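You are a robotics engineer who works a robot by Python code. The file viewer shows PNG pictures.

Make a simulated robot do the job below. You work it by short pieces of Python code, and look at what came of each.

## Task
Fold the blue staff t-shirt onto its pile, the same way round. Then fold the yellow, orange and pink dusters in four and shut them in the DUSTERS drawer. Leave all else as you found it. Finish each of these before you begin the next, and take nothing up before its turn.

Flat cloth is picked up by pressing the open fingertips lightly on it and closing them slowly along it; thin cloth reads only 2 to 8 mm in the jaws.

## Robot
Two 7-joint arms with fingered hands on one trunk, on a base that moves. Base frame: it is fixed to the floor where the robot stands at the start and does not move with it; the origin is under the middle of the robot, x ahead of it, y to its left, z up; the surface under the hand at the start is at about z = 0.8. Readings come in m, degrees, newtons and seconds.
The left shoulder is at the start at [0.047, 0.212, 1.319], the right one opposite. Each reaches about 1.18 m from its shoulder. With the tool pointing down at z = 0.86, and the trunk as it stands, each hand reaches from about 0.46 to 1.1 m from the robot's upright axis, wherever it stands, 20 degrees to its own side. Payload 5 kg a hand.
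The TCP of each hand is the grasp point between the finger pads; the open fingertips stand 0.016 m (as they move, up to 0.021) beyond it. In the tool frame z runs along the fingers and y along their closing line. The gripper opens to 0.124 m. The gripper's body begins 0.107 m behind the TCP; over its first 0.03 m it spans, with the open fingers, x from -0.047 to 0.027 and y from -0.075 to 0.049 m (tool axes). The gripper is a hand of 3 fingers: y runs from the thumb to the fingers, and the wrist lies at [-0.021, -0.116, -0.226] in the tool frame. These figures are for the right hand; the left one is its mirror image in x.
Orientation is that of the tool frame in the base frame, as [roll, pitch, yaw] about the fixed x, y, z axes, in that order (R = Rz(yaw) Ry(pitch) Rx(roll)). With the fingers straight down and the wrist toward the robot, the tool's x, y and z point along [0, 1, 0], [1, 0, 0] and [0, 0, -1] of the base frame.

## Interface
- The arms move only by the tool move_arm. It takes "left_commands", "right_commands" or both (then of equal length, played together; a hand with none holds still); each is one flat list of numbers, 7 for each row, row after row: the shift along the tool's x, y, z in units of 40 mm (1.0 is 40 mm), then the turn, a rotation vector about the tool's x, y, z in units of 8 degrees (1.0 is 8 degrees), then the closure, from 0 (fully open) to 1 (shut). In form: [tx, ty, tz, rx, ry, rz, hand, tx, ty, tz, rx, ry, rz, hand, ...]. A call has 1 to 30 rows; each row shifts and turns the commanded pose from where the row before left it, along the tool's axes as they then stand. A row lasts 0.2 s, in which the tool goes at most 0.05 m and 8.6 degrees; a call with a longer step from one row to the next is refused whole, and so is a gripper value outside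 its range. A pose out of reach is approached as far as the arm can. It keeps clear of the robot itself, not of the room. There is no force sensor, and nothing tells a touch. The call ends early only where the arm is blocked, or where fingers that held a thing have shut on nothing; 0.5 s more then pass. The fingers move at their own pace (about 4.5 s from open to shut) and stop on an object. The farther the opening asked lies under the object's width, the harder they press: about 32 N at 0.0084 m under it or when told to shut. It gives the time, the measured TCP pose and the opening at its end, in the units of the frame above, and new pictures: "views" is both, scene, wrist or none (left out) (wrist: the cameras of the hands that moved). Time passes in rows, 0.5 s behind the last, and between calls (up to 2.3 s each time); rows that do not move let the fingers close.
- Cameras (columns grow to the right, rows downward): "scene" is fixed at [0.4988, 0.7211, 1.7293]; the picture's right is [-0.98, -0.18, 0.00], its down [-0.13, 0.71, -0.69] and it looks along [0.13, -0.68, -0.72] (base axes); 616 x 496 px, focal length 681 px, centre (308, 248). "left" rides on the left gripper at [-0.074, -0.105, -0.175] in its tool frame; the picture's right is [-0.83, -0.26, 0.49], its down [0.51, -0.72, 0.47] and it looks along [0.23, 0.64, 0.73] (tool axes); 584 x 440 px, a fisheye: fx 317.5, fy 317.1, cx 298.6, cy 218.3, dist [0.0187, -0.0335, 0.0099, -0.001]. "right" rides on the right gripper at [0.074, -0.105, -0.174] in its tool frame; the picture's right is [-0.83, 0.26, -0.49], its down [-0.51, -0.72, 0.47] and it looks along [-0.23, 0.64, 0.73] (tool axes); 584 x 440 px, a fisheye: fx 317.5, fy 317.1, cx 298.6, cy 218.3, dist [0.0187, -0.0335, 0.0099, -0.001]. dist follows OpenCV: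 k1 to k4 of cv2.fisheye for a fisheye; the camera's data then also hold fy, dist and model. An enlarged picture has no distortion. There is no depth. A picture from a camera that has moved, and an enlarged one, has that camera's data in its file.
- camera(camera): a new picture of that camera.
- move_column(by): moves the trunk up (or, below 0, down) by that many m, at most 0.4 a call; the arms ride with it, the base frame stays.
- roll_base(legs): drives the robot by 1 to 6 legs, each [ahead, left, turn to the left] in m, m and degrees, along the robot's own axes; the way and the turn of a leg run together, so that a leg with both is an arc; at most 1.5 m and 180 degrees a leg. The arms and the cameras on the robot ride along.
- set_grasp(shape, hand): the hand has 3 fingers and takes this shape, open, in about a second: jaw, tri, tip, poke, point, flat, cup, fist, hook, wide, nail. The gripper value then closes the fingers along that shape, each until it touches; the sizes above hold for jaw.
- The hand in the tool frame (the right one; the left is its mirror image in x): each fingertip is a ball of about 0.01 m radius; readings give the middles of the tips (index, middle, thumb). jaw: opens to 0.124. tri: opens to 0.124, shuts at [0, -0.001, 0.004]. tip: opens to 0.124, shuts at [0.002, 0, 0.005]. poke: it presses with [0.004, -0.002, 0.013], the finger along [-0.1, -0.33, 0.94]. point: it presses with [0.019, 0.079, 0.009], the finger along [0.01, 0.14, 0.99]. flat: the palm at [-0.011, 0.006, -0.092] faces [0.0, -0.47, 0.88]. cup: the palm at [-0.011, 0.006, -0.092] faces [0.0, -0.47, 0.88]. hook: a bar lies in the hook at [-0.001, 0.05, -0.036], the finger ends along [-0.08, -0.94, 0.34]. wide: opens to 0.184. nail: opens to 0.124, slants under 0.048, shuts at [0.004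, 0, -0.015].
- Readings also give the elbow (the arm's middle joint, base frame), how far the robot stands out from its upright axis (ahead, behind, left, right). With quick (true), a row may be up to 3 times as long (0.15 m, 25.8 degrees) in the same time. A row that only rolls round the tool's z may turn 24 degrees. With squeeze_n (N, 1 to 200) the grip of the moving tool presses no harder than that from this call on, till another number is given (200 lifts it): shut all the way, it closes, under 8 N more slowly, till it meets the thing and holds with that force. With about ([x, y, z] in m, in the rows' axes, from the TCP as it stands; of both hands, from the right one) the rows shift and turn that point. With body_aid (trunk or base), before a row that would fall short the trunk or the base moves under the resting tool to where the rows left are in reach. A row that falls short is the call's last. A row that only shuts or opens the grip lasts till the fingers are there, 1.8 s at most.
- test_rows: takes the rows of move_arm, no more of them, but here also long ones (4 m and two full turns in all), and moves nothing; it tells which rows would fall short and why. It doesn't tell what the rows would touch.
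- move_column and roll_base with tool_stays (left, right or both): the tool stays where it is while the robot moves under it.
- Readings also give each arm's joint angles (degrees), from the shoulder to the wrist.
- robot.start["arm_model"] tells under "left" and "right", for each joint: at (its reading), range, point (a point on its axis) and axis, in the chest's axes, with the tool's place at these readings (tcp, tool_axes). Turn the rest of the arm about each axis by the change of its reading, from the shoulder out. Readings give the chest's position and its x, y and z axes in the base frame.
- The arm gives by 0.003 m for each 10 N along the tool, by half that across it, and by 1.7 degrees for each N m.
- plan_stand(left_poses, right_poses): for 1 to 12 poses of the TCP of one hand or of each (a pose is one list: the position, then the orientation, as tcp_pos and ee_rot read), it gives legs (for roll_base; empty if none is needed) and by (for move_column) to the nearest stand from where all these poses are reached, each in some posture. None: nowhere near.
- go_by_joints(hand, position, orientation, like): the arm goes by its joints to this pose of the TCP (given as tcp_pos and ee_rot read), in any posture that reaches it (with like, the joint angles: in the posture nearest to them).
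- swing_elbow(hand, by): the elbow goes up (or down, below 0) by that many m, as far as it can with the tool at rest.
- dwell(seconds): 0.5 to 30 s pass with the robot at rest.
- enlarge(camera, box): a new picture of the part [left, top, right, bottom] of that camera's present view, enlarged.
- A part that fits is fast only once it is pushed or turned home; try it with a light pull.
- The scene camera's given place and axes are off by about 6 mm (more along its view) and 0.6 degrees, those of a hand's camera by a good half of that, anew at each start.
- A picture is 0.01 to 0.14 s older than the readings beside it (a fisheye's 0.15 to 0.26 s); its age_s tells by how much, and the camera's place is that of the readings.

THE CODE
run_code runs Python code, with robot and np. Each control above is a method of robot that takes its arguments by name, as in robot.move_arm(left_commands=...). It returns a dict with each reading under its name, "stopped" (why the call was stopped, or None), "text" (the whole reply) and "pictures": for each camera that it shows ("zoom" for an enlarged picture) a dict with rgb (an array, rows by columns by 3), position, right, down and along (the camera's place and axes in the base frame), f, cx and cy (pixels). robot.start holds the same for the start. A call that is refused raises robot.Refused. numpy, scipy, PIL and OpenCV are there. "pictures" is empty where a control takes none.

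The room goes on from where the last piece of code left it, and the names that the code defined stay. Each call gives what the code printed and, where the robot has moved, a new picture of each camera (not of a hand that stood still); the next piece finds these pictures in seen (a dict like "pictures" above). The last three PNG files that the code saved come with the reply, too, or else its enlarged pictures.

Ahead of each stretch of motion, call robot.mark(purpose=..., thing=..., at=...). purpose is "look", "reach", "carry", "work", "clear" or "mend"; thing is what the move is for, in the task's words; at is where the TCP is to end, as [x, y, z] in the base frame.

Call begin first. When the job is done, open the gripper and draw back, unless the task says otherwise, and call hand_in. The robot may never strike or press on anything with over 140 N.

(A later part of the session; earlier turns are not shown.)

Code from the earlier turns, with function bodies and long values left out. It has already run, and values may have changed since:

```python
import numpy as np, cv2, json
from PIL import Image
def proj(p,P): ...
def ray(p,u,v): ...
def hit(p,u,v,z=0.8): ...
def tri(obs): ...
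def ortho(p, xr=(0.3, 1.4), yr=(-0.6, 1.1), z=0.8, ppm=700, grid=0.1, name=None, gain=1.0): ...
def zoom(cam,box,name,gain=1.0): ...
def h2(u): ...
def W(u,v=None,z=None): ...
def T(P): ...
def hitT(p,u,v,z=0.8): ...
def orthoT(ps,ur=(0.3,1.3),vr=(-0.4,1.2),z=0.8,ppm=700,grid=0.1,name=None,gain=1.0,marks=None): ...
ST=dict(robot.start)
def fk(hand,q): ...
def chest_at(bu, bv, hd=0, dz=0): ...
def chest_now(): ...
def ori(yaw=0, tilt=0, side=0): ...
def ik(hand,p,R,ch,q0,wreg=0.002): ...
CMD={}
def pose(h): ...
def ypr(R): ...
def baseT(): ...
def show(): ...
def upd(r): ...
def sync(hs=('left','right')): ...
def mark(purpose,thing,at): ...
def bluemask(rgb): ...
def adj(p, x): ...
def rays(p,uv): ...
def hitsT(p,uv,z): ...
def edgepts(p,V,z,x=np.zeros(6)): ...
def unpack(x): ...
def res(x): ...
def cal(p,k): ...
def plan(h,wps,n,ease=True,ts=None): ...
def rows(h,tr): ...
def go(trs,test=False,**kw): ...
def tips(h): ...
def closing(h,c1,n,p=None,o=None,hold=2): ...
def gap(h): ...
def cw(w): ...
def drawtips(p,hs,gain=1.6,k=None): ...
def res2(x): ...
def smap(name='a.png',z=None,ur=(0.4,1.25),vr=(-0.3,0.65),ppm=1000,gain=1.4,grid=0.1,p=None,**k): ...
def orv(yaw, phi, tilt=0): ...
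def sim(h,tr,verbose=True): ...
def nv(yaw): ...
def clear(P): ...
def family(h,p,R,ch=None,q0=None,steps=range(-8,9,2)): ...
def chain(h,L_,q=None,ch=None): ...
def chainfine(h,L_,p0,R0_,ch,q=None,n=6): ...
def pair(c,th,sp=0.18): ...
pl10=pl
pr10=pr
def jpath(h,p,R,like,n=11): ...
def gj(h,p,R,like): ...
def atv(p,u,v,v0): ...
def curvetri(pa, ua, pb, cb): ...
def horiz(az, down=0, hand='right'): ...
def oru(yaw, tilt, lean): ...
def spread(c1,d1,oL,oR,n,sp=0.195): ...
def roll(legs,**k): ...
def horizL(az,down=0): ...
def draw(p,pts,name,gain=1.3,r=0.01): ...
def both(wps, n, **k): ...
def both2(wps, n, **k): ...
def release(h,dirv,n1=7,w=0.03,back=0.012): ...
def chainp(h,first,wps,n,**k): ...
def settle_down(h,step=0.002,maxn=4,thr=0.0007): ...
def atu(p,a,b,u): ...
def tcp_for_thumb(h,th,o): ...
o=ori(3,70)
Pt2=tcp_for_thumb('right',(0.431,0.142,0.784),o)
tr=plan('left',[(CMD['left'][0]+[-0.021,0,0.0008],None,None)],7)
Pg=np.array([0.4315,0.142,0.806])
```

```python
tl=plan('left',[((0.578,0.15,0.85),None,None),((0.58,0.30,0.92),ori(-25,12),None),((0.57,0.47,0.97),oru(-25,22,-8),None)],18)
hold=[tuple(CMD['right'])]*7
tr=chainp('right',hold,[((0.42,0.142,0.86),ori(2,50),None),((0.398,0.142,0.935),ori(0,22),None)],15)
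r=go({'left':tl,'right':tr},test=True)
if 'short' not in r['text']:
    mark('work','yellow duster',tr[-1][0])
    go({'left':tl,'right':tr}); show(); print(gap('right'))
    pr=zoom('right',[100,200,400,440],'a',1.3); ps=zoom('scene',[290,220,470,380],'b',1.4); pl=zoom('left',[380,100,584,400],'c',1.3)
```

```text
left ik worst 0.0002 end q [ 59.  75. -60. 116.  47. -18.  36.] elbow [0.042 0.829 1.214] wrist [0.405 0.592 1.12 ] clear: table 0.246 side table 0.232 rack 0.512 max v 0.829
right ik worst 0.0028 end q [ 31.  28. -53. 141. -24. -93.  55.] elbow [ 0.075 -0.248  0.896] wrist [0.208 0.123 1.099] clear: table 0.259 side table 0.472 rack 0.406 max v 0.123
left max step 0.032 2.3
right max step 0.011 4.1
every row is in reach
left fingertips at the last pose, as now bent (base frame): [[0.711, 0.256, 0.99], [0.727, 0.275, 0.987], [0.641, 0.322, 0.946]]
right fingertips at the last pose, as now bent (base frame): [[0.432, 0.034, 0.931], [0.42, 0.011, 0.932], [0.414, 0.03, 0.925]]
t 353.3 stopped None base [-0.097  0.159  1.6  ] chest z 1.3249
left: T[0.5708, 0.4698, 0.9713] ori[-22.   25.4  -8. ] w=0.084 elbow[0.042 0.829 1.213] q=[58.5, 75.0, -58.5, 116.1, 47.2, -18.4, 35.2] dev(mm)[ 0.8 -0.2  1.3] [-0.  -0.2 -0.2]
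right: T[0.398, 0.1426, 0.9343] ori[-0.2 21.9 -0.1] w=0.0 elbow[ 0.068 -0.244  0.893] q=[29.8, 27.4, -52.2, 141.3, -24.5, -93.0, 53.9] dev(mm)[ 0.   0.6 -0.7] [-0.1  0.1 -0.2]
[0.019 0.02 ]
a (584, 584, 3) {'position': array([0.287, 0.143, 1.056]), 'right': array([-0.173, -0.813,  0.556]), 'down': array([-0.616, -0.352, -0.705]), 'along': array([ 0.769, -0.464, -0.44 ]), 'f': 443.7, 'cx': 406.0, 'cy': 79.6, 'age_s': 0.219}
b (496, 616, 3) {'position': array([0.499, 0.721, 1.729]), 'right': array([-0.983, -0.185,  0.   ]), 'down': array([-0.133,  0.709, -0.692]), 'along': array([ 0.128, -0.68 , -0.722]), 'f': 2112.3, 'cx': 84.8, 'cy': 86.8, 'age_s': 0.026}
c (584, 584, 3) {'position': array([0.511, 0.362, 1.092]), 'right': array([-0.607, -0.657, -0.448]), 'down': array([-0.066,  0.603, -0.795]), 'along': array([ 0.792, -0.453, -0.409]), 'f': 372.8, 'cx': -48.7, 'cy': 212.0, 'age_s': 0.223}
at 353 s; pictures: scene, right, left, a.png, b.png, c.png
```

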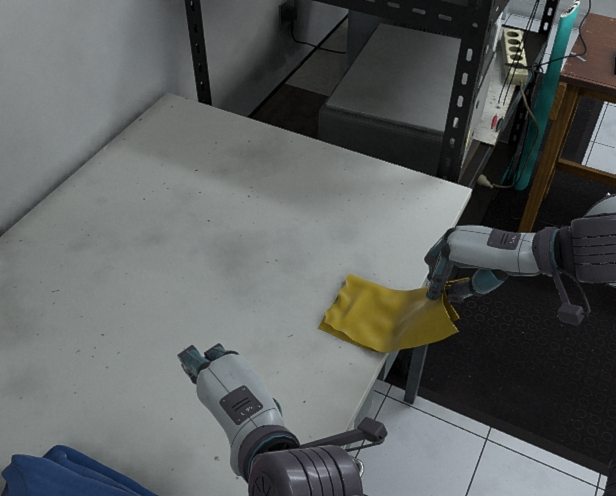

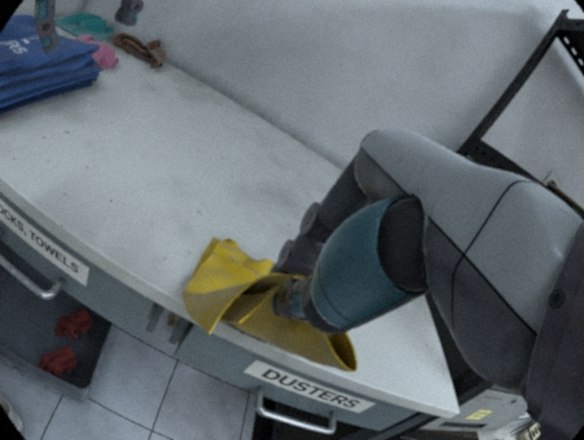

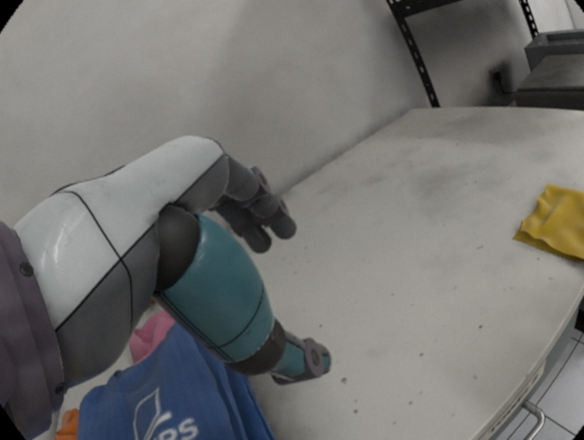

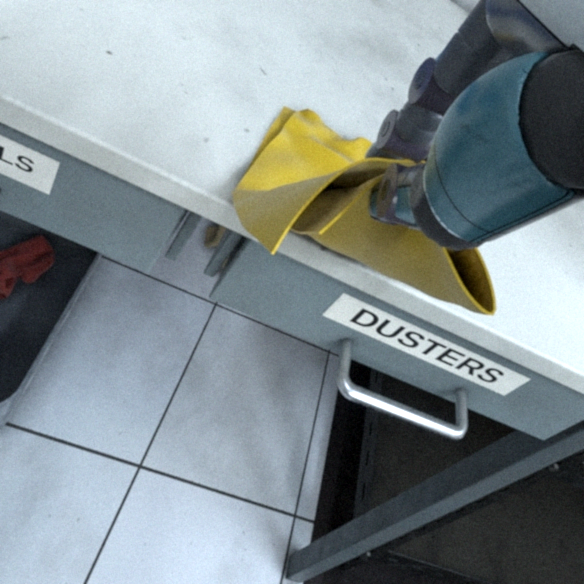

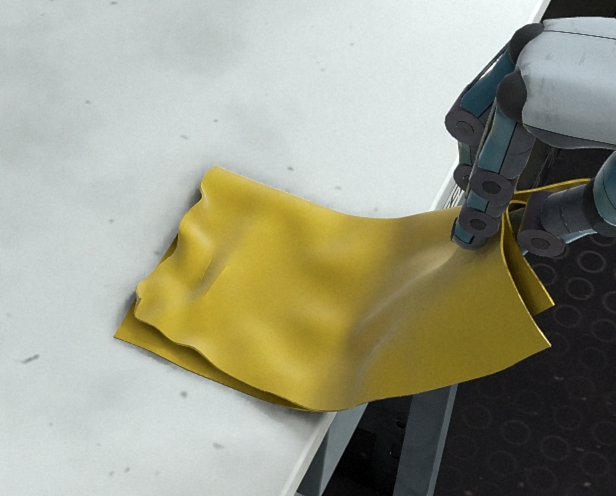

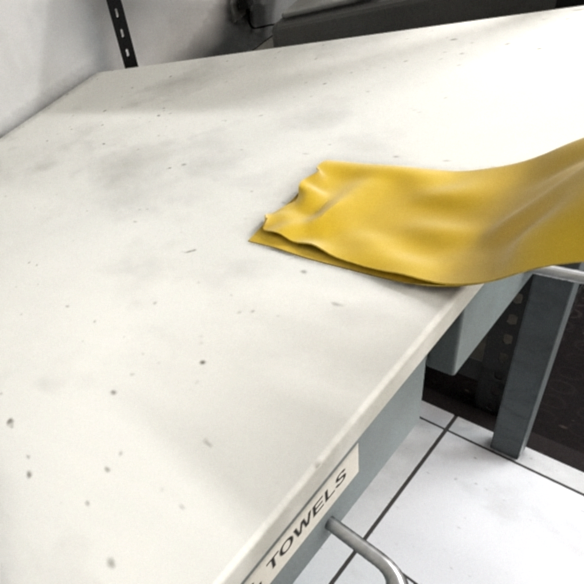

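```python
S=cal(ps,'scene')
print(hitT(S,114,337,0.802),hitT(S,215,166,0.808),hitT(S,170,245,0.805))
for tl in (-10,-18,-25):
    tr=plan('right',[((0.435,0.142,0.918),ori(0,12),None),((0.49,0.143,0.878),ori(0,tl*0.4),None),((0.545,0.143,0.835),ori(0,tl),None)],18)
    r=robot.test_rows(right_commands=rows('right',tr)); print(tl,r['text'][:200].replace('\n',' | ')); sim('right',tr)
```

```text
[0.571 0.201 0.802] [0.571 0.068 0.808] [0.57  0.131 0.805]
-10 every row is in reach | right fingertips at the last pose, as now bent (base frame): [[0.57, -0.005, 0.828], [0.56, -0.027, 0.832], [0.553, -0.009, 0.832]]
right ik worst 0.0001 end q [ 44.  18. -38. 109.  12. -97.  42.] elbow [ 0.182 -0.172  0.912] wrist [0.47  0.122 1.077] clear: table 0.225 side table 0.536 rack 0.31 max v 0.122
-18 every row is in reach | right fingertips at the last pose, as now bent (base frame): [[0.569, -0.005, 0.827], [0.56, -0.027, 0.831], [0.553, -0.009, 0.833]]
right ik worst 0.0002 end q [  46.   16.  -36.  105.   18. -102.   40.] elbow [ 0.201 -0.155  0.918] wrist [0.505 0.122 1.085] clear: table 0.22 side table 0.54 rack 0.302 max v 0.122
-25 every row is in reach | right fingertips at the last pose, as now bent (base frame): [[0.569, -0.004, 0.827], [0.56, -0.027, 0.832], [0.553, -0.009, 0.835]]
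right ik worst 0.0 end q [  48.   14.  -34.  100.   22. -107.   39.] elbow [ 0.217 -0.14   0.925] wrist [0.535 0.122 1.088] clear: table 0.213 side table 0.542 rack 0.297 max v 0.122
at 353 s; pictures: scene
```

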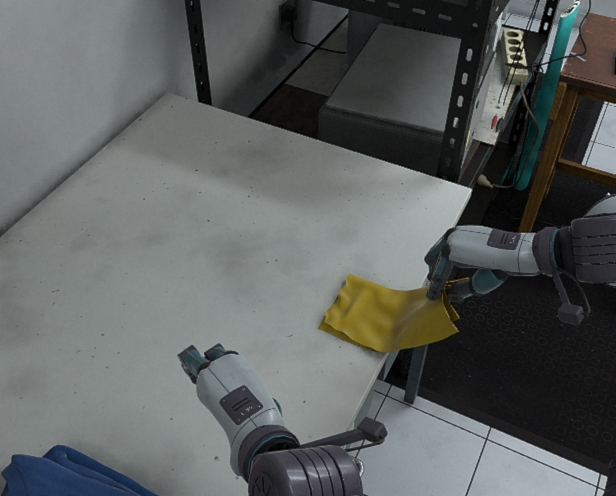

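```python
tr=plan('right',[((0.388,0.141,0.953),ori(0,14),None),((0.425,0.140,0.925),ori(0,4),None),((0.472,0.139,0.882),ori(0,-10),None),((0.510,0.139,0.848),ori(0,-20),None)],22)
r=go({'right':tr},test=True)
if 'short' not in r['text']:
    mark('work','yellow duster',tr[-1][0])
    go({'right':tr}); show(); print(gap('right'))
    pr=zoom('right',[100,200,400,440],'a',1.3); ps=zoom('scene',[290,240,450,380],'b',1.4); pl=zoom('left',[480,130,584,300],'c',1.3)
```

```text
right ik worst 0.0148 end q [  54.   27.  -50.  110.   31. -100.   55.] elbow [ 0.238 -0.233  0.974] wrist [0.478 0.118 1.1  ] clear: table 0.248 side table 0.547 rack 0.245 max v 0.132
right max step 0.014 2.4
every row is in reach
right fingertips at the last pose, as now bent (base frame): [[0.534, 0.002, 0.84], [0.525, -0.021, 0.844], [0.518, -0.003, 0.847]]
t 358.1 stopped None base [-0.097  0.159  1.6  ] chest z 1.3243
left: T[0.571, 0.4696, 0.9713] ori[-21.9  25.4  -7.9] w=0.084 elbow[0.042 0.829 1.212] q=[58.6, 75.1, -58.4, 116.1, 47.2, -18.5, 35.3] dev(mm)[ 1.  -0.4  1.3] [ 0.  -0.2 -0.1]
right: T[0.5109, 0.1394, 0.848] ori[  0.1 -20.   -0.1] w=0.0 elbow[ 0.183 -0.15   0.906] q=[43.7, 14.9, -33.6, 109.5, 17.0, -107.4, 39.5] dev(mm)[0.9 0.4 0. ] [-0.1 -0.   0.1]
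[0.02 0.02]
a (584, 584, 3) {'position': array([0.511, 0.075, 1.047]), 'right': array([ 0.173, -0.91 ,  0.376]), 'down': array([-0.945, -0.261, -0.196]), 'along': array([ 0.277, -0.322, -0.905]), 'f': 443.7, 'cx': 406.0, 'cy': 79.6, 'age_s': 0.231}
b (496, 616, 3) {'position': array([0.499, 0.721, 1.729]), 'right': array([-0.983, -0.185,  0.   ]), 'down': array([-0.133,  0.709, -0.692]), 'along': array([ 0.128, -0.68 , -0.722]), 'f': 2414.0, 'cx': 88.3, 'cy': 28.3, 'age_s': 0.037}
c (584, 584, 3) {'position': array([0.511, 0.362, 1.092]), 'right': array([-0.607, -0.657, -0.448]), 'down': array([-0.066,  0.603, -0.795]), 'along': array([ 0.792, -0.453, -0.409]), 'f': 744.4, 'cx': -437.9, 'cy': 304.1, 'age_s': 0.234}
at 358 s; pictures: scene, right, a.png, b.png, c.png
```

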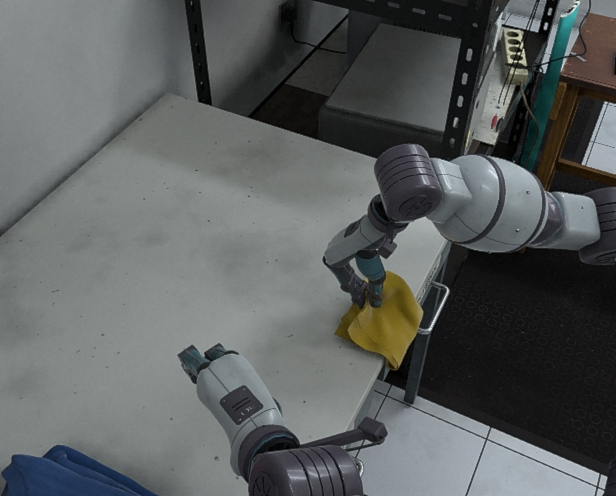

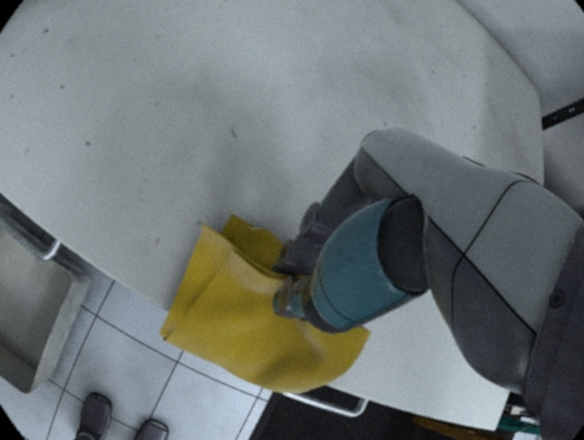

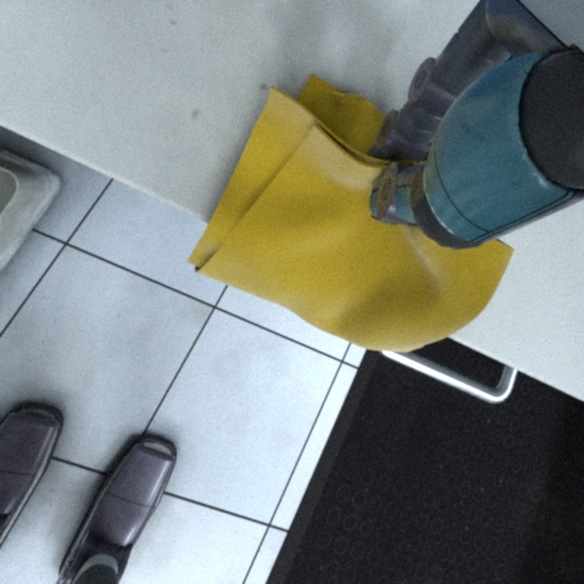

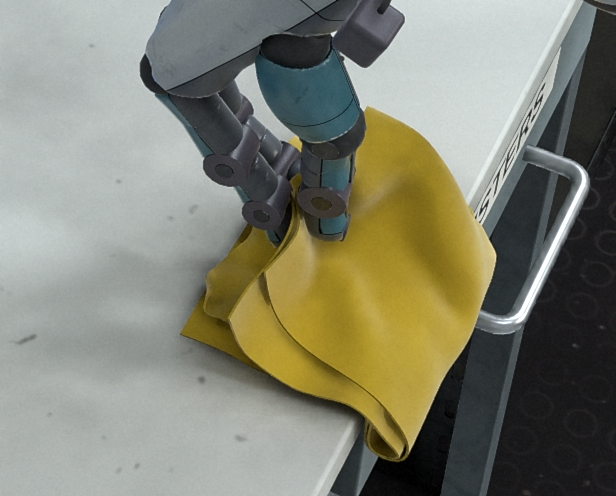

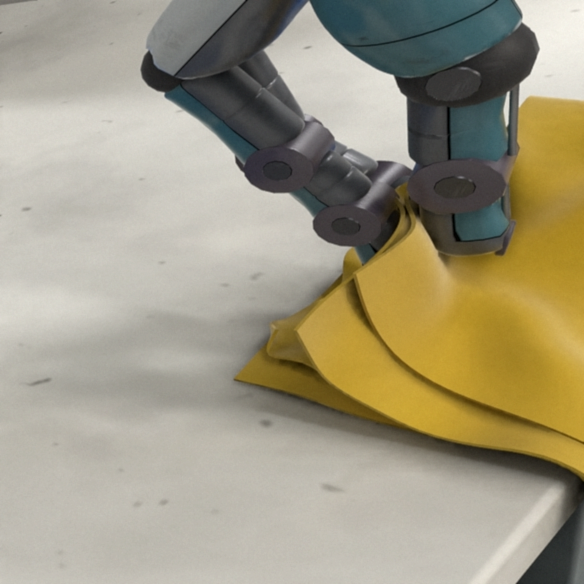

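```python
S=cal(ps,'scene'); R_=cal(pr,'right'); L=cal(pl,'left')
print('far low corner',hitT(S,180,334,0.802),hitT(L,234,379,0.802))
for n,obs in (('inner corner',[(S,230,320),(R_,272,87),(L,295,330)]),('outer corner',[(S,264,272),(R_,315,123),(L,355,275)]),('fold corner',[(S,368,106),(R_,513,250)]),('loop left',[(S,400,460),(R_,192,263)])):
    X,e=tri(obs); print(n,T(X),np.round(e,4))
orthoT([S],ur=(0.38,0.62),vr=(0.0,0.28),z=0.812,ppm=2200,grid=0.02,name='a.png',gain=1.3)
```

```text
far low corner [0.541 0.199 0.802] [0.552 0.198 0.802]
inner corner [0.516 0.214 0.851] [0.005 0.002 0.006]
outer corner [0.509 0.191 0.862] [0.004 0.002 0.005]
fold corner [0.499 0.085 0.872] [0.001 0.001]
loop left [0.428 0.2   0.775] [0.001 0.001]
at 358 s; pictures: a.png
```

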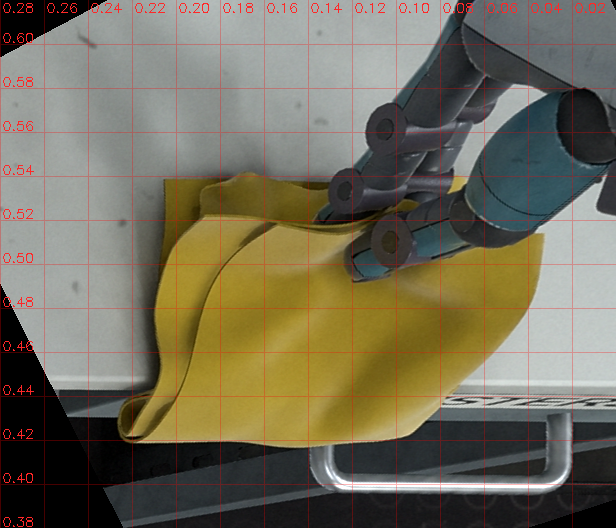

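```python
o=ori(0,-22)
tr=plan('right',[((0.520,0.138,0.828),o,None),((0.522,0.138,0.8155),o,None)],6)
tr=chainp('right',tr,[((0.536,0.138,0.8155),o,None)],4)
mark('work','yellow duster',tr[-1][0])
go({'right':tr}); show(); print(gap('right'))
ps=zoom('scene',[290,240,450,380],'b',1.4); pl=zoom('left',[480,130,584,300],'c',1.3)
orthoT([cal(ps,'scene')],ur=(0.38,0.62),vr=(0.0,0.28),z=0.808,ppm=2200,grid=0.02,name='a.png',gain=1.3)
```

```text
t 360.7 stopped None base [-0.097  0.159  1.6  ] chest z 1.3244
left: T[0.5705, 0.4696, 0.9715] ori[-21.9  25.4  -7.9] w=0.084 elbow[0.042 0.829 1.212] q=[58.6, 75.1, -58.4, 116.1, 47.2, -18.5, 35.2] dev(mm)[ 0.5 -0.4  1.5] [ 0.  -0.2 -0.1]
right: T[0.5366, 0.1387, 0.8168] ori[  0.2 -22.1   0. ] w=0.0 elbow[ 0.193 -0.142  0.909] q=[44.8, 14.0, -33.3, 102.4, 17.8, -103.7, 37.5] dev(mm)[0.6 0.7 1.3] [-0.   0.1  0.2]
[0.02 0.02]
b (496, 616, 3) {'position': array([0.499, 0.721, 1.729]), 'right': array([-0.983, -0.185,  0.   ]), 'down': array([-0.133,  0.709, -0.692]), 'along': array([ 0.128, -0.68 , -0.722]), 'f': 2414.0, 'cx': 88.3, 'cy': 28.3, 'age_s': 0.042}
c (584, 584, 3) {'position': array([0.511, 0.362, 1.092]), 'right': array([-0.606, -0.657, -0.448]), 'down': array([-0.065,  0.603, -0.795]), 'along': array([ 0.792, -0.453, -0.409]), 'f': 744.4, 'cx': -437.9, 'cy': 304.1, 'age_s': 0.239}
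at 361 s; pictures: scene, right, b.png, c.png, a.png
```

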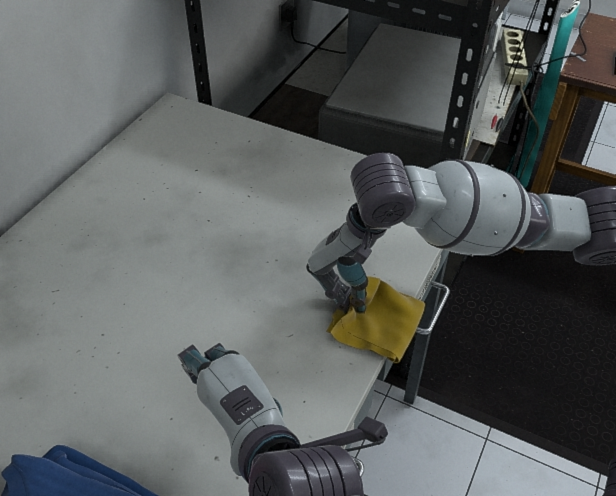

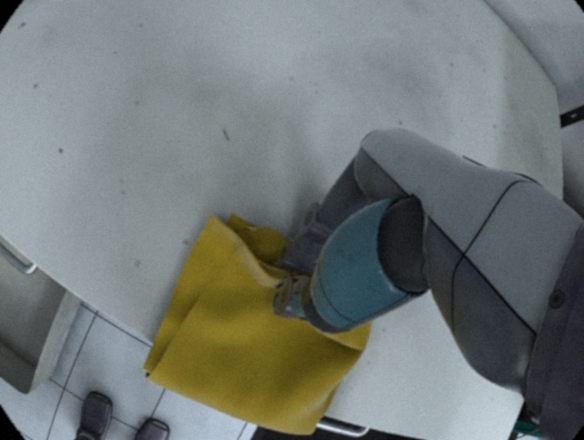

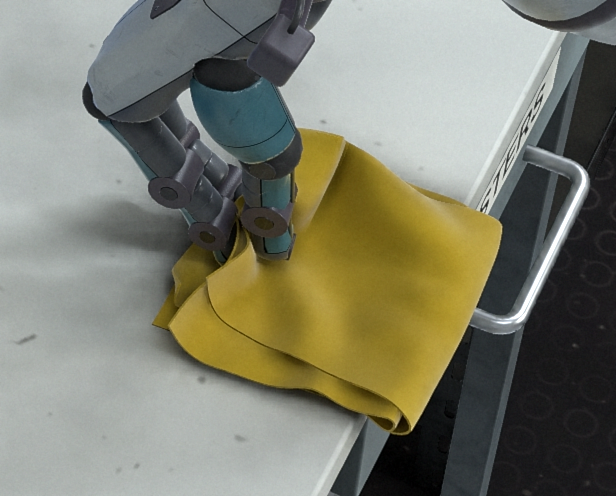

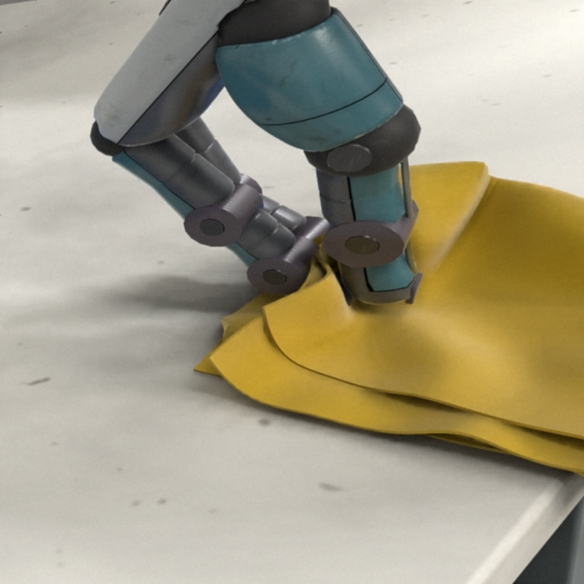

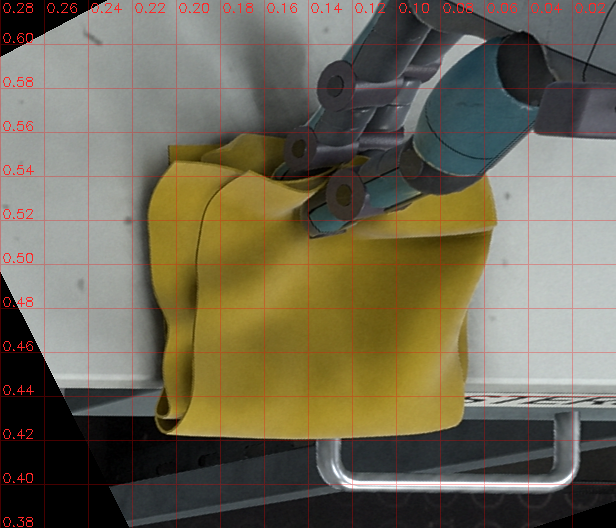

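```python
p=CMD['right'][0]
a=[(p+np.array([0.014,0,0.010])*(i+1)/7,o,cw(0.03)) for i in range(7)]
tr=chainp('right',a,[((0.595,0.138,0.827),o,None),((0.625,0.12,0.87),ori(5,-10),None),((0.62,0.08,0.96),ori(20,10),None)],16,ts=[0.4,0.65,1])
r=go({'right':tr},test=True)
if 'short' not in r['text']:
    mark('clear','yellow duster',tr[-1][0])
    go({'right':tr}); show()
    ps=zoom('scene',[290,240,450,380],'b',1.4); pl=zoom('left',[480,130,584,300],'c',1.3)
    orthoT([cal(ps,'scene')],ur=(0.38,0.62),vr=(0.0,0.28),z=0.810,ppm=2200,grid=0.02,name='a.png',gain=1.3)
```

```text
right ik worst 0.0001 end q [ 46.  26. -27. 116.  24. -79.  20.] elbow [ 0.19  -0.242  0.944] wrist [0.483 0.008 1.162] clear: table 0.204 side table 0.536 rack 0.239 max v 0.117
right max step 0.022 5.3
every row is in reach
right fingertips at the last pose, as now bent (base frame): [[0.624, -0.083, 0.955], [0.622, -0.108, 0.956], [0.609, -0.094, 0.953]]
t 365.8 stopped None base [-0.097  0.159  1.6  ] chest z 1.3249
left: T[0.5705, 0.4698, 0.971] ori[-21.9  25.4  -7.9] w=0.084 elbow[0.041 0.828 1.212] q=[58.4, 75.0, -58.5, 116.1, 47.1, -18.4, 35.3] dev(mm)[ 0.5 -0.2  1. ] [ 0.  -0.2 -0.1]
right: T[0.6207, 0.0805, 0.9599] ori[19.9  9.9  0.1] w=0.0318 elbow[ 0.191 -0.245  0.946] q=[46.1, 26.6, -27.8, 115.4, 24.3, -79.0, 20.9] dev(mm)[ 0.7  0.5 -0.1] [ 0.1  0.1 -0.1]
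b (496, 616, 3) {'position': array([0.499, 0.721, 1.729]), 'right': array([-0.983, -0.185,  0.   ]), 'down': array([-0.133,  0.709, -0.692]), 'along': array([ 0.128, -0.68 , -0.722]), 'f': 2414.0, 'cx': 88.3, 'cy': 28.3, 'age_s': 0.03}
c (584, 584, 3) {'position': array([0.511, 0.362, 1.092]), 'right': array([-0.607, -0.657, -0.448]), 'down': array([-0.066,  0.603, -0.795]), 'along': array([ 0.792, -0.453, -0.409]), 'f': 744.4, 'cx': -437.9, 'cy': 304.1, 'age_s': 0.227}
at 366 s; pictures: scene, right, b.png, c.png, a.png
```

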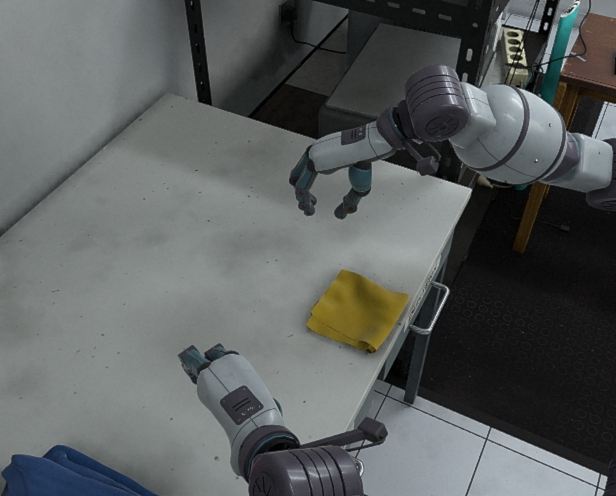

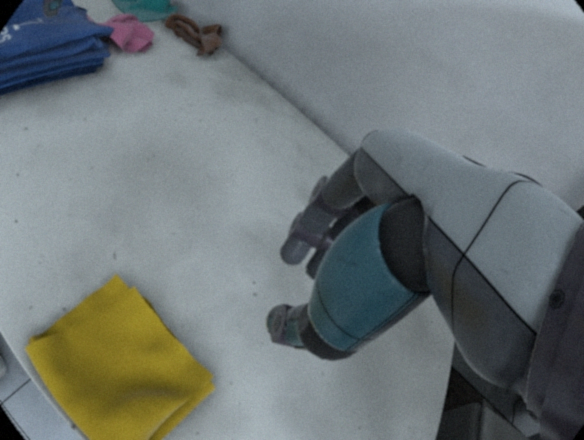

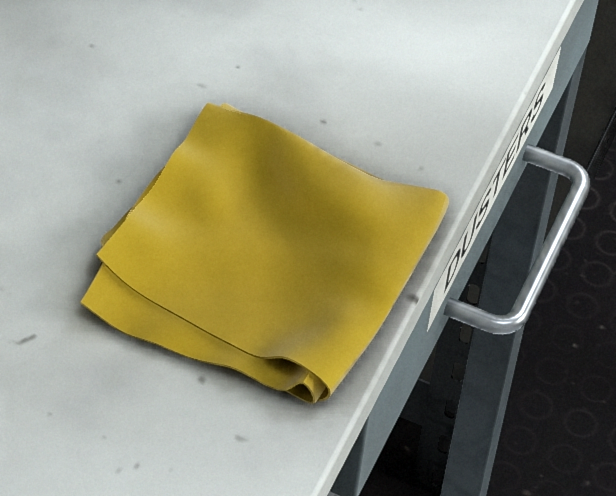

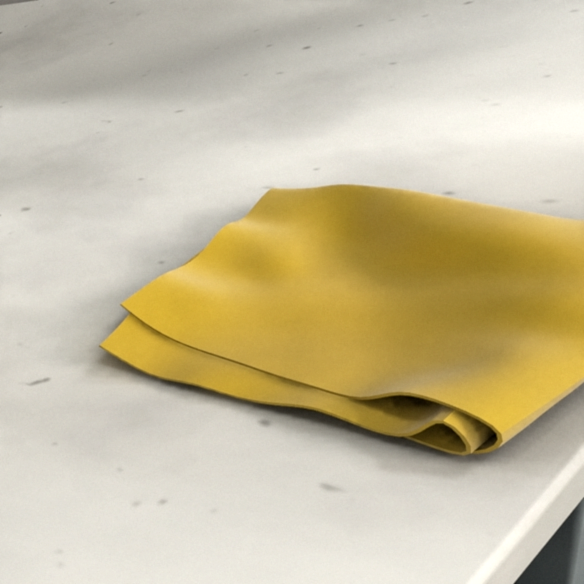

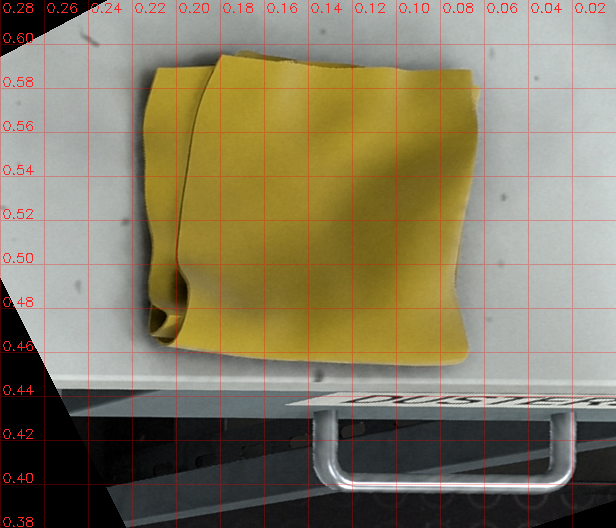

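```python
for tgt,o in (((0.64,0.76,1.03),ori(50,15)),((0.66,0.80,1.0),ori(40,15)),((0.76,0.90,0.84),ori(40,10)),((0.76,0.90,0.84),ori(40,25)),((0.76,0.90,0.84),orv(90,20,10)),((0.76,0.90,0.84),oru(0,15,20)),((0.85,0.95,0.83),ori(30,30))):
    tr=plan('left',[((0.60,0.62,1.03),ori(10,20),cw(0.05)),(tgt,o,None)],20)
    r=robot.test_rows(left_commands=rows('left',tr)); print(tgt,ypr(o).round(),r['text'][:260].replace('\n',' | ')); sim('left',tr)
```

```text
(0.64, 0.76, 1.03) [50. 15.  0.] every row is in reach | left fingertips at the last pose, as now bent (base frame): [[0.873, 0.575, 1.04], [0.859, 0.595, 1.041], [0.784, 0.525, 1.014]]
left ik worst 0.0 end q [ 64.  66. -45. 101.  24. -82.  76.] elbow [0.102 0.803 1.182] wrist [0.514 0.643 1.218] clear: table 0.329 side table 0.327 rack 0.866 max v 0.836
(0.66, 0.8, 1.0) [40. 15. -0.] every row is in reach | left fingertips at the last pose, as now bent (base frame): [[0.906, 0.599, 1.01], [0.896, 0.622, 1.011], [0.809, 0.566, 0.985]]
left ik worst 0.0 end q [ 62.  68. -45.  95.  27. -66.  68.] elbow [0.085 0.811 1.189] wrist [0.516 0.707 1.188] clear: table 0.33 side table 0.328 rack 0.866 max v 0.836
(0.76, 0.9, 0.84) [40. 10.  0.] every row is in reach | left fingertips at the last pose, as now bent (base frame): [[1.031, 0.668, 0.845], [1.02, 0.69, 0.846], [0.932, 0.634, 0.829]]
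left ik worst 0.0 end q [ 69.  49. -49.  50.  32. -44.  49.] elbow [0.204 0.725 1.126] wrist [0.629 0.818 1.042] clear: table 0.242 side table 0.242 rack 0.866 max v 0.836
(0.76, 0.9, 0.84) [40. 25. -0.] every row is in reach | left fingertips at the last pose, as now bent (base frame): [[1.028, 0.667, 0.859], [1.018, 0.689, 0.86], [0.937, 0.636, 0.816]]
left ik worst 0.0 end q [ 61.  51. -46.  59.   6. -39.  72.] elbow [0.165 0.735 1.099] wrist [0.593 0.788 0.996] clear: table 0.196 side table 0.196 rack 0.866 max v 0.836
(0.76, 0.9, 0.84) [ 93.   9. -20.] every row is in reach | left fingertips at the last pose, as now bent (base frame): [[1.001, 0.703, 0.848], [0.978, 0.709, 0.841], [0.969, 0.604, 0.83]]
left ik worst 0.0 end q [ 68.  41. -42.  48.   6. -68. 106.] elbow [0.239 0.675 1.094] wrist [0.671 0.747 1.023] clear: table 0.223 side table 0.223 rack 0.866 max v 0.836
(0.76, 0.9, 0.84) [-5. 14. 21.] every row is in reach | left fingertips at the last pose, as now bent (base frame): [[1.026, 0.629, 0.846], [1.032, 0.652, 0.856], [0.932, 0.674, 0.826]]
left ik worst 0.0 end q [ 71.  56. -62.  52.  62. -20.  -8.] elbow [0.178 0.755 1.151] wrist [0.59  0.856 1.024] clear: table 0.224 side table 0.224 rack 0.866 max v 0.856
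(0.85, 0.95, 0.83) [30. 30.  0.] left hand would fall short: row 20 (row 20: the arm is stretched; short by 0.011 m and 0.0 degrees; the last pose is in reach with the trunk moved by -0.15 m; with body_aid the robot looks for a place from which the rows are in reach) | left fingertips at the la
left ik worst 0.0095 end q [ 82.  34. -74.   9.  46.  -1.  41.] elbow [0.31  0.623 1.137] wrist [0.647 0.856 0.97 ] clear: table 0.17 side table 0.17 rack 0.864 max v 0.856
at 366 s; pictures: scene
```

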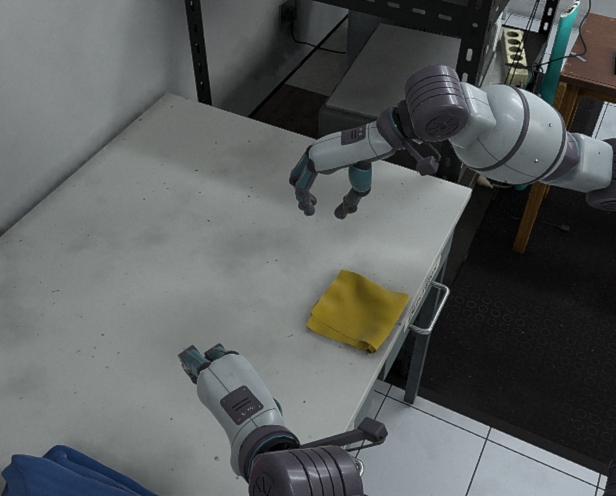

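```python
tr=plan('left',[((0.60,0.62,1.01),ori(10,20),cw(0.04)),((0.66,0.80,1.0),ori(40,15),None)],17)
mark('reach','orange duster',(0.76,0.9,0.85))
go({'left':tr}); show()
po1=zoom('left',[200,90,480,360],'a',1.4); pf1=robot.camera(camera='left')['pictures']['left']
orthoT([cal(po1,'left'),cal(pf1,'left')],ur=(0.6,1.1),vr=(0.55,1.1),z=0.805,ppm=1200,grid=0.05,name='b.png',gain=1.4)
```

```text
t 369.8 stopped None base [-0.097  0.159  1.6  ] chest z 1.3247
left: T[0.6606, 0.7988, 1.001] ori[40.1 15.2  0.1] w=0.0395 elbow[0.086 0.81  1.188] q=[61.7, 68.2, -45.1, 94.9, 27.1, -66.4, 68.1] dev(mm)[ 0.6 -1.2  1. ] [ 0.2 -0.1  0.1]
right: T[0.6203, 0.0803, 0.9602] ori[19.8  9.9  0.1] w=0.0318 elbow[ 0.191 -0.245  0.946] q=[46.1, 26.6, -27.8, 115.5, 24.3, -79.0, 20.9] dev(mm)[0.3 0.3 0.2] [ 0.1  0.1 -0.2]
a (584, 584, 3) {'position': array([0.751, 0.458, 1.142]), 'right': array([ 0.226, -0.807, -0.545]), 'down': array([-0.732,  0.228, -0.642]), 'along': array([ 0.643,  0.544, -0.539]), 'f': 561.5, 'cx': 192.9, 'cy': 275.1, 'age_s': 0.235}
at 370 s; pictures: scene, left, a.png, b.png
```

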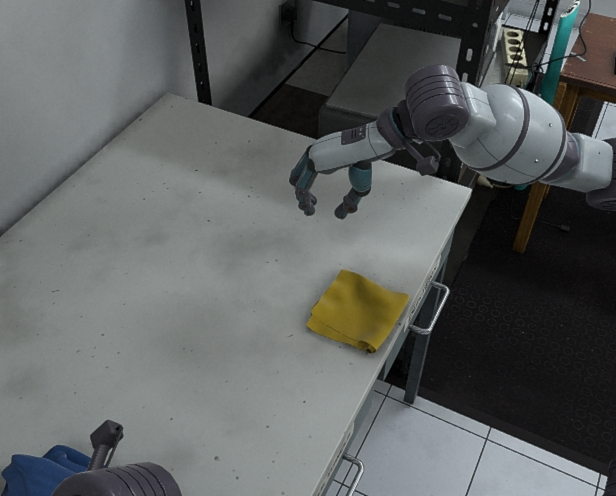

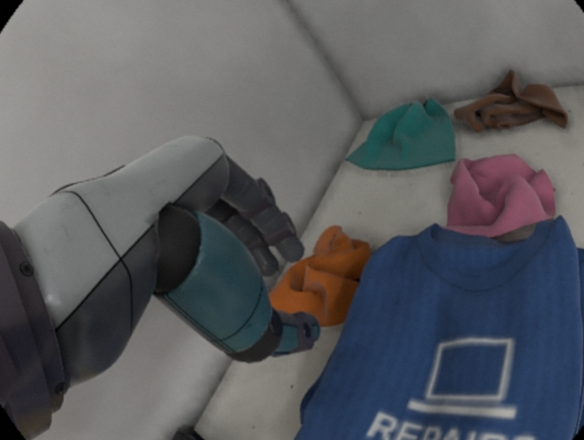

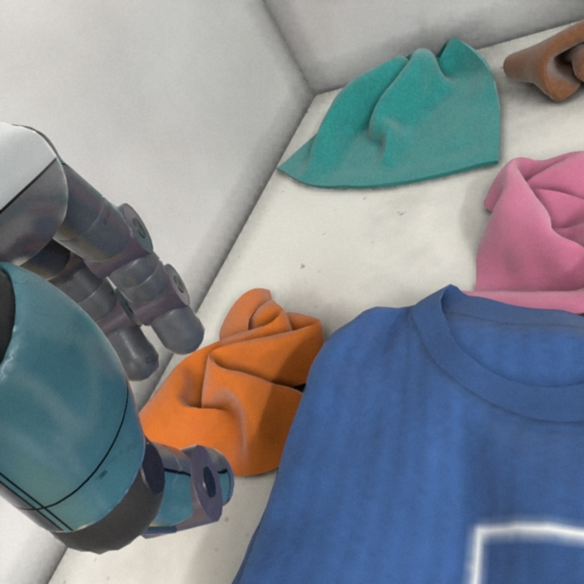

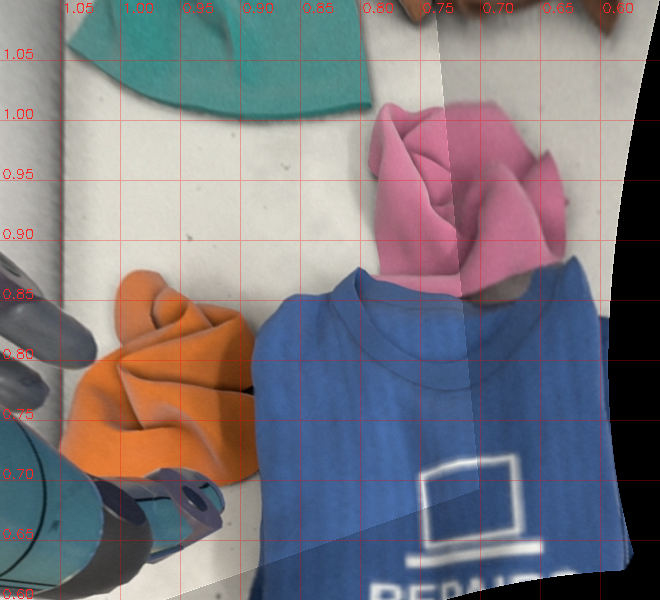

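```python
po2=zoom('left',[260,215,380,335],'a',1.6); pp2=zoom('left',[435,135,570,255],'b',1.4)
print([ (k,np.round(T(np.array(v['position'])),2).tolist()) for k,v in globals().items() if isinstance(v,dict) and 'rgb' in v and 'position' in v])
```

```text
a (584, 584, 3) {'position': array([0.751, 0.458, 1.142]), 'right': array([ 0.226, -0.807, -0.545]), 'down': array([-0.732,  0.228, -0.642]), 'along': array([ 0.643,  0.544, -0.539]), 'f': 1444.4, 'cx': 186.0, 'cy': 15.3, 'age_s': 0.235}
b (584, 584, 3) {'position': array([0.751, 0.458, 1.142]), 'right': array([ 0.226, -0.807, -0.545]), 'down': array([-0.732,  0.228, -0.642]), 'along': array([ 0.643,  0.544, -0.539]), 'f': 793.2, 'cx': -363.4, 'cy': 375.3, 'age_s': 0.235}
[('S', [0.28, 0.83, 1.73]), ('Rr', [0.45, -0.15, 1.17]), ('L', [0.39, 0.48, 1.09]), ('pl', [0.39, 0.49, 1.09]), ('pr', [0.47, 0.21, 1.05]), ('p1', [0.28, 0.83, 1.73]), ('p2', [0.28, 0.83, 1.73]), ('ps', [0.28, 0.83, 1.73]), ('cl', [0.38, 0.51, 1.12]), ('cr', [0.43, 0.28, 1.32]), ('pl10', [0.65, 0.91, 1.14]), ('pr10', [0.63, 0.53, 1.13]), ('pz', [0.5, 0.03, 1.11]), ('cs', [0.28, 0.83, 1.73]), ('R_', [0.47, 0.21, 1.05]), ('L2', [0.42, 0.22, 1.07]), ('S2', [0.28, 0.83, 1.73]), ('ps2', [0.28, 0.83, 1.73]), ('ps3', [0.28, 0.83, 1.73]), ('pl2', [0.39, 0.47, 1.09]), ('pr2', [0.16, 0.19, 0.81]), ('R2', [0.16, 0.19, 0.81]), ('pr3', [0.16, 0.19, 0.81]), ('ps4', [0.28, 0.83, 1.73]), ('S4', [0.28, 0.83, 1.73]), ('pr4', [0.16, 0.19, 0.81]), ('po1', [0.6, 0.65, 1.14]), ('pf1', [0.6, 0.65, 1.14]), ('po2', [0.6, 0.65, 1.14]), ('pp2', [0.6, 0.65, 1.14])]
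at 370 s; pictures: a.png, b.png
```

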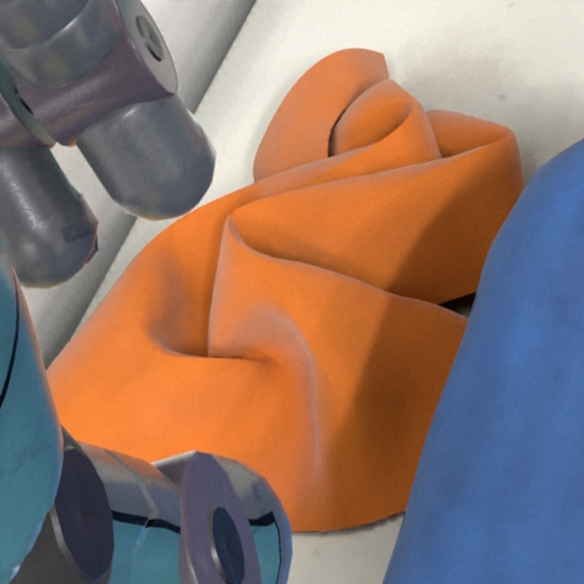

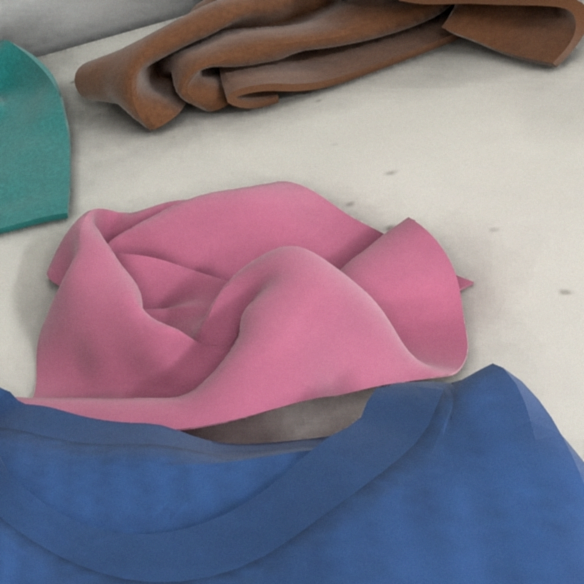

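```python
print(pl10['rgb'].shape,pl10.get('model'),pr10['rgb'].shape)
orthoT([cal(pl10,'left')],ur=(0.62,0.95),vr=(0.78,1.1),z=0.815,ppm=1800,grid=0.05,name='a.png',gain=1.5)
orthoT([cal(po2,'left')],ur=(0.62,0.95),vr=(0.78,1.1),z=0.815,ppm=1800,grid=0.05,name='b.png',gain=1.5)
Image.fromarray(np.clip(pl10['rgb']*1.4,0,255).astype(np.uint8)).save('c.png')
```

```text
(584, 584, 3) None (584, 584, 3)
at 370 s; pictures: a.png, b.png, c.png
```

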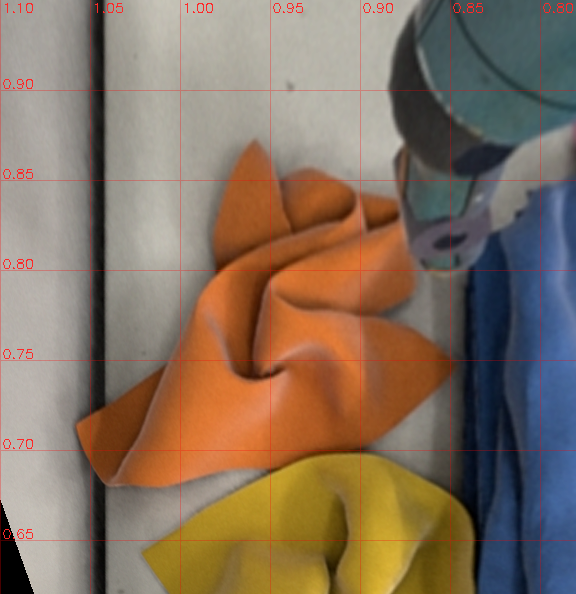

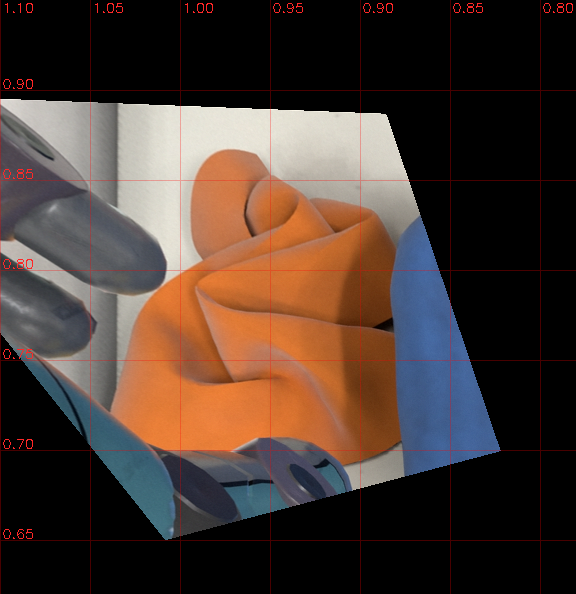

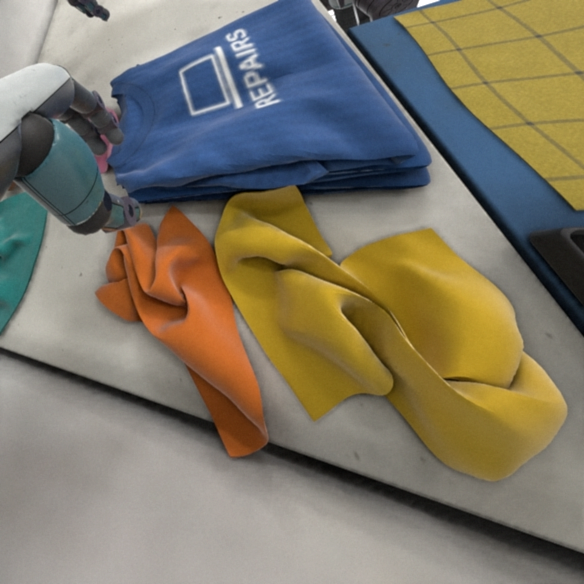

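```python
A_=cal(pl10,'left'); B_=cal(po2,'left')
def o2px(p,u,v,z): return proj(p,W((u,v,z)))
def ort(c,r): return (0.95-r/1800,1.1-c/1800)
for n,a,b in (('peak',(272,280),(198,288)),('crease',(257,376),(232,382)),('far corner',(256,140),(258,155)),('hump',(300,358),(270,352)),('tip2',(360,195),(272,177))):
    pa=o2px(A_,*ort(*a),0.815); pb=o2px(B_,*ort(*b),0.815); X,e=tri([(A_,*pa),(B_,*pb)]); print(n,T(X),np.round(e,4))
ridgeA=[o2px(A_,*ort(*a),0.815) for a in ((272,290),(300,305),(350,315),(400,320),(450,365))]
for b in ((215,305),(260,315),(320,322),(390,332)): print('far fold',curvetri(B_,o2px(B_,*ort(*b),0.815),A_,ridgeA))
edgeA=[o2px(A_,*ort(*a),0.815) for a in ((230,470),(300,465),(360,450),(400,418),(450,368))]
for b in ((345,465),(370,460),(398,442)): print('near edge',curvetri(B_,o2px(B_,*ort(*b),0.815),A_,edgeA))
```

```text
peak [0.769 0.944 0.86 ] [0.004 0.004]
crease [0.734 0.955 0.831] [0.003 0.003]
far corner [0.868 0.958 0.815] [0.003 0.003]
hump [0.745 0.932 0.834] [0. 0.]
tip2 [0.812 0.901 0.866] [0.001 0.001]
far fold (array([0.726, 0.879, 0.914]), np.float64(0.0001))
far fold (array([0.73 , 0.876, 0.899]), np.float64(0.0001))
far fold (array([0.741, 0.874, 0.872]), np.float64(0.0001))
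far fold (array([0.756, 0.87 , 0.834]), np.float64(0.0))
near edge (array([0.697, 0.924, 0.795]), np.float64(0.0001))
near edge (array([0.701, 0.911, 0.793]), np.float64(0.0))
near edge (array([0.71 , 0.891, 0.798]), np.float64(0.0001))
at 370 s; pictures: none, as the robot has not moved
```

```python
o=ori(10,6)
Po=np.array([0.755,0.912,0.822])
tr=plan('left',[((0.735,0.89,0.94),ori(18,9),cw(0.05)),(Po+[0,0,0.065],o,None)],11)
r=go({'left':chainp('left',tr,[(Po,o,None)],5)},test=True)
if 'short' not in r['text']:
    mark('reach','orange duster',Po)
    go({'left':tr}); show()
    po3=zoom('left',[200,210,440,440],'a',1.5)
    t0=np.array(tips('left')); draw(cal(po3,'left'),[(t-[0,0,0.065],(0,255,0)) for t in t0]+[(t-[0,0,0.04],(0,0,255)) for t in t0],'a.png',1.5)
```

```text
left ik worst 0.0001 end q [ 74.  46. -45.  31.  78. -37. -22.] elbow [0.234 0.708 1.137] wrist [0.615 0.909 1.034] clear: table 0.234 side table 0.234 rack 0.866 max v 0.909
left max step 0.022 3.9
every row is in reach
left fingertips at the last pose, as now bent (base frame): [[1.007, 0.657, 0.821], [1.01, 0.68, 0.821], [0.948, 0.671, 0.816]]
t 372.5 stopped None base [-0.097  0.159  1.6  ] chest z 1.3247
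left: T[0.7554, 0.9111, 0.8879] ori[9.9 6.  0.2] w=0.0479 elbow[0.211 0.736 1.159] q=[74.5, 51.2, -46.0, 41.1, 73.5, -42.1, -13.2] dev(mm)[ 0.4 -0.9  0.9] [ 0.2  0.  -0.1]
right: T[0.6206, 0.0802, 0.9601] ori[19.8  9.9  0.1] w=0.0318 elbow[ 0.191 -0.245  0.946] q=[46.1, 26.6, -27.8, 115.5, 24.3, -79.0, 20.9] dev(mm)[0.6 0.2 0.1] [ 0.1  0.1 -0.2]
a (584, 584, 3) {'position': array([0.848, 0.606, 1.051]), 'right': array([-0.295, -0.802, -0.519]), 'down': array([-0.612,  0.576, -0.542]), 'along': array([ 0.733,  0.158, -0.661]), 'f': 599.1, 'cx': 232.7, 'cy': 24.7, 'age_s': 0.245}
at 373 s; pictures: scene, left, a.png
```

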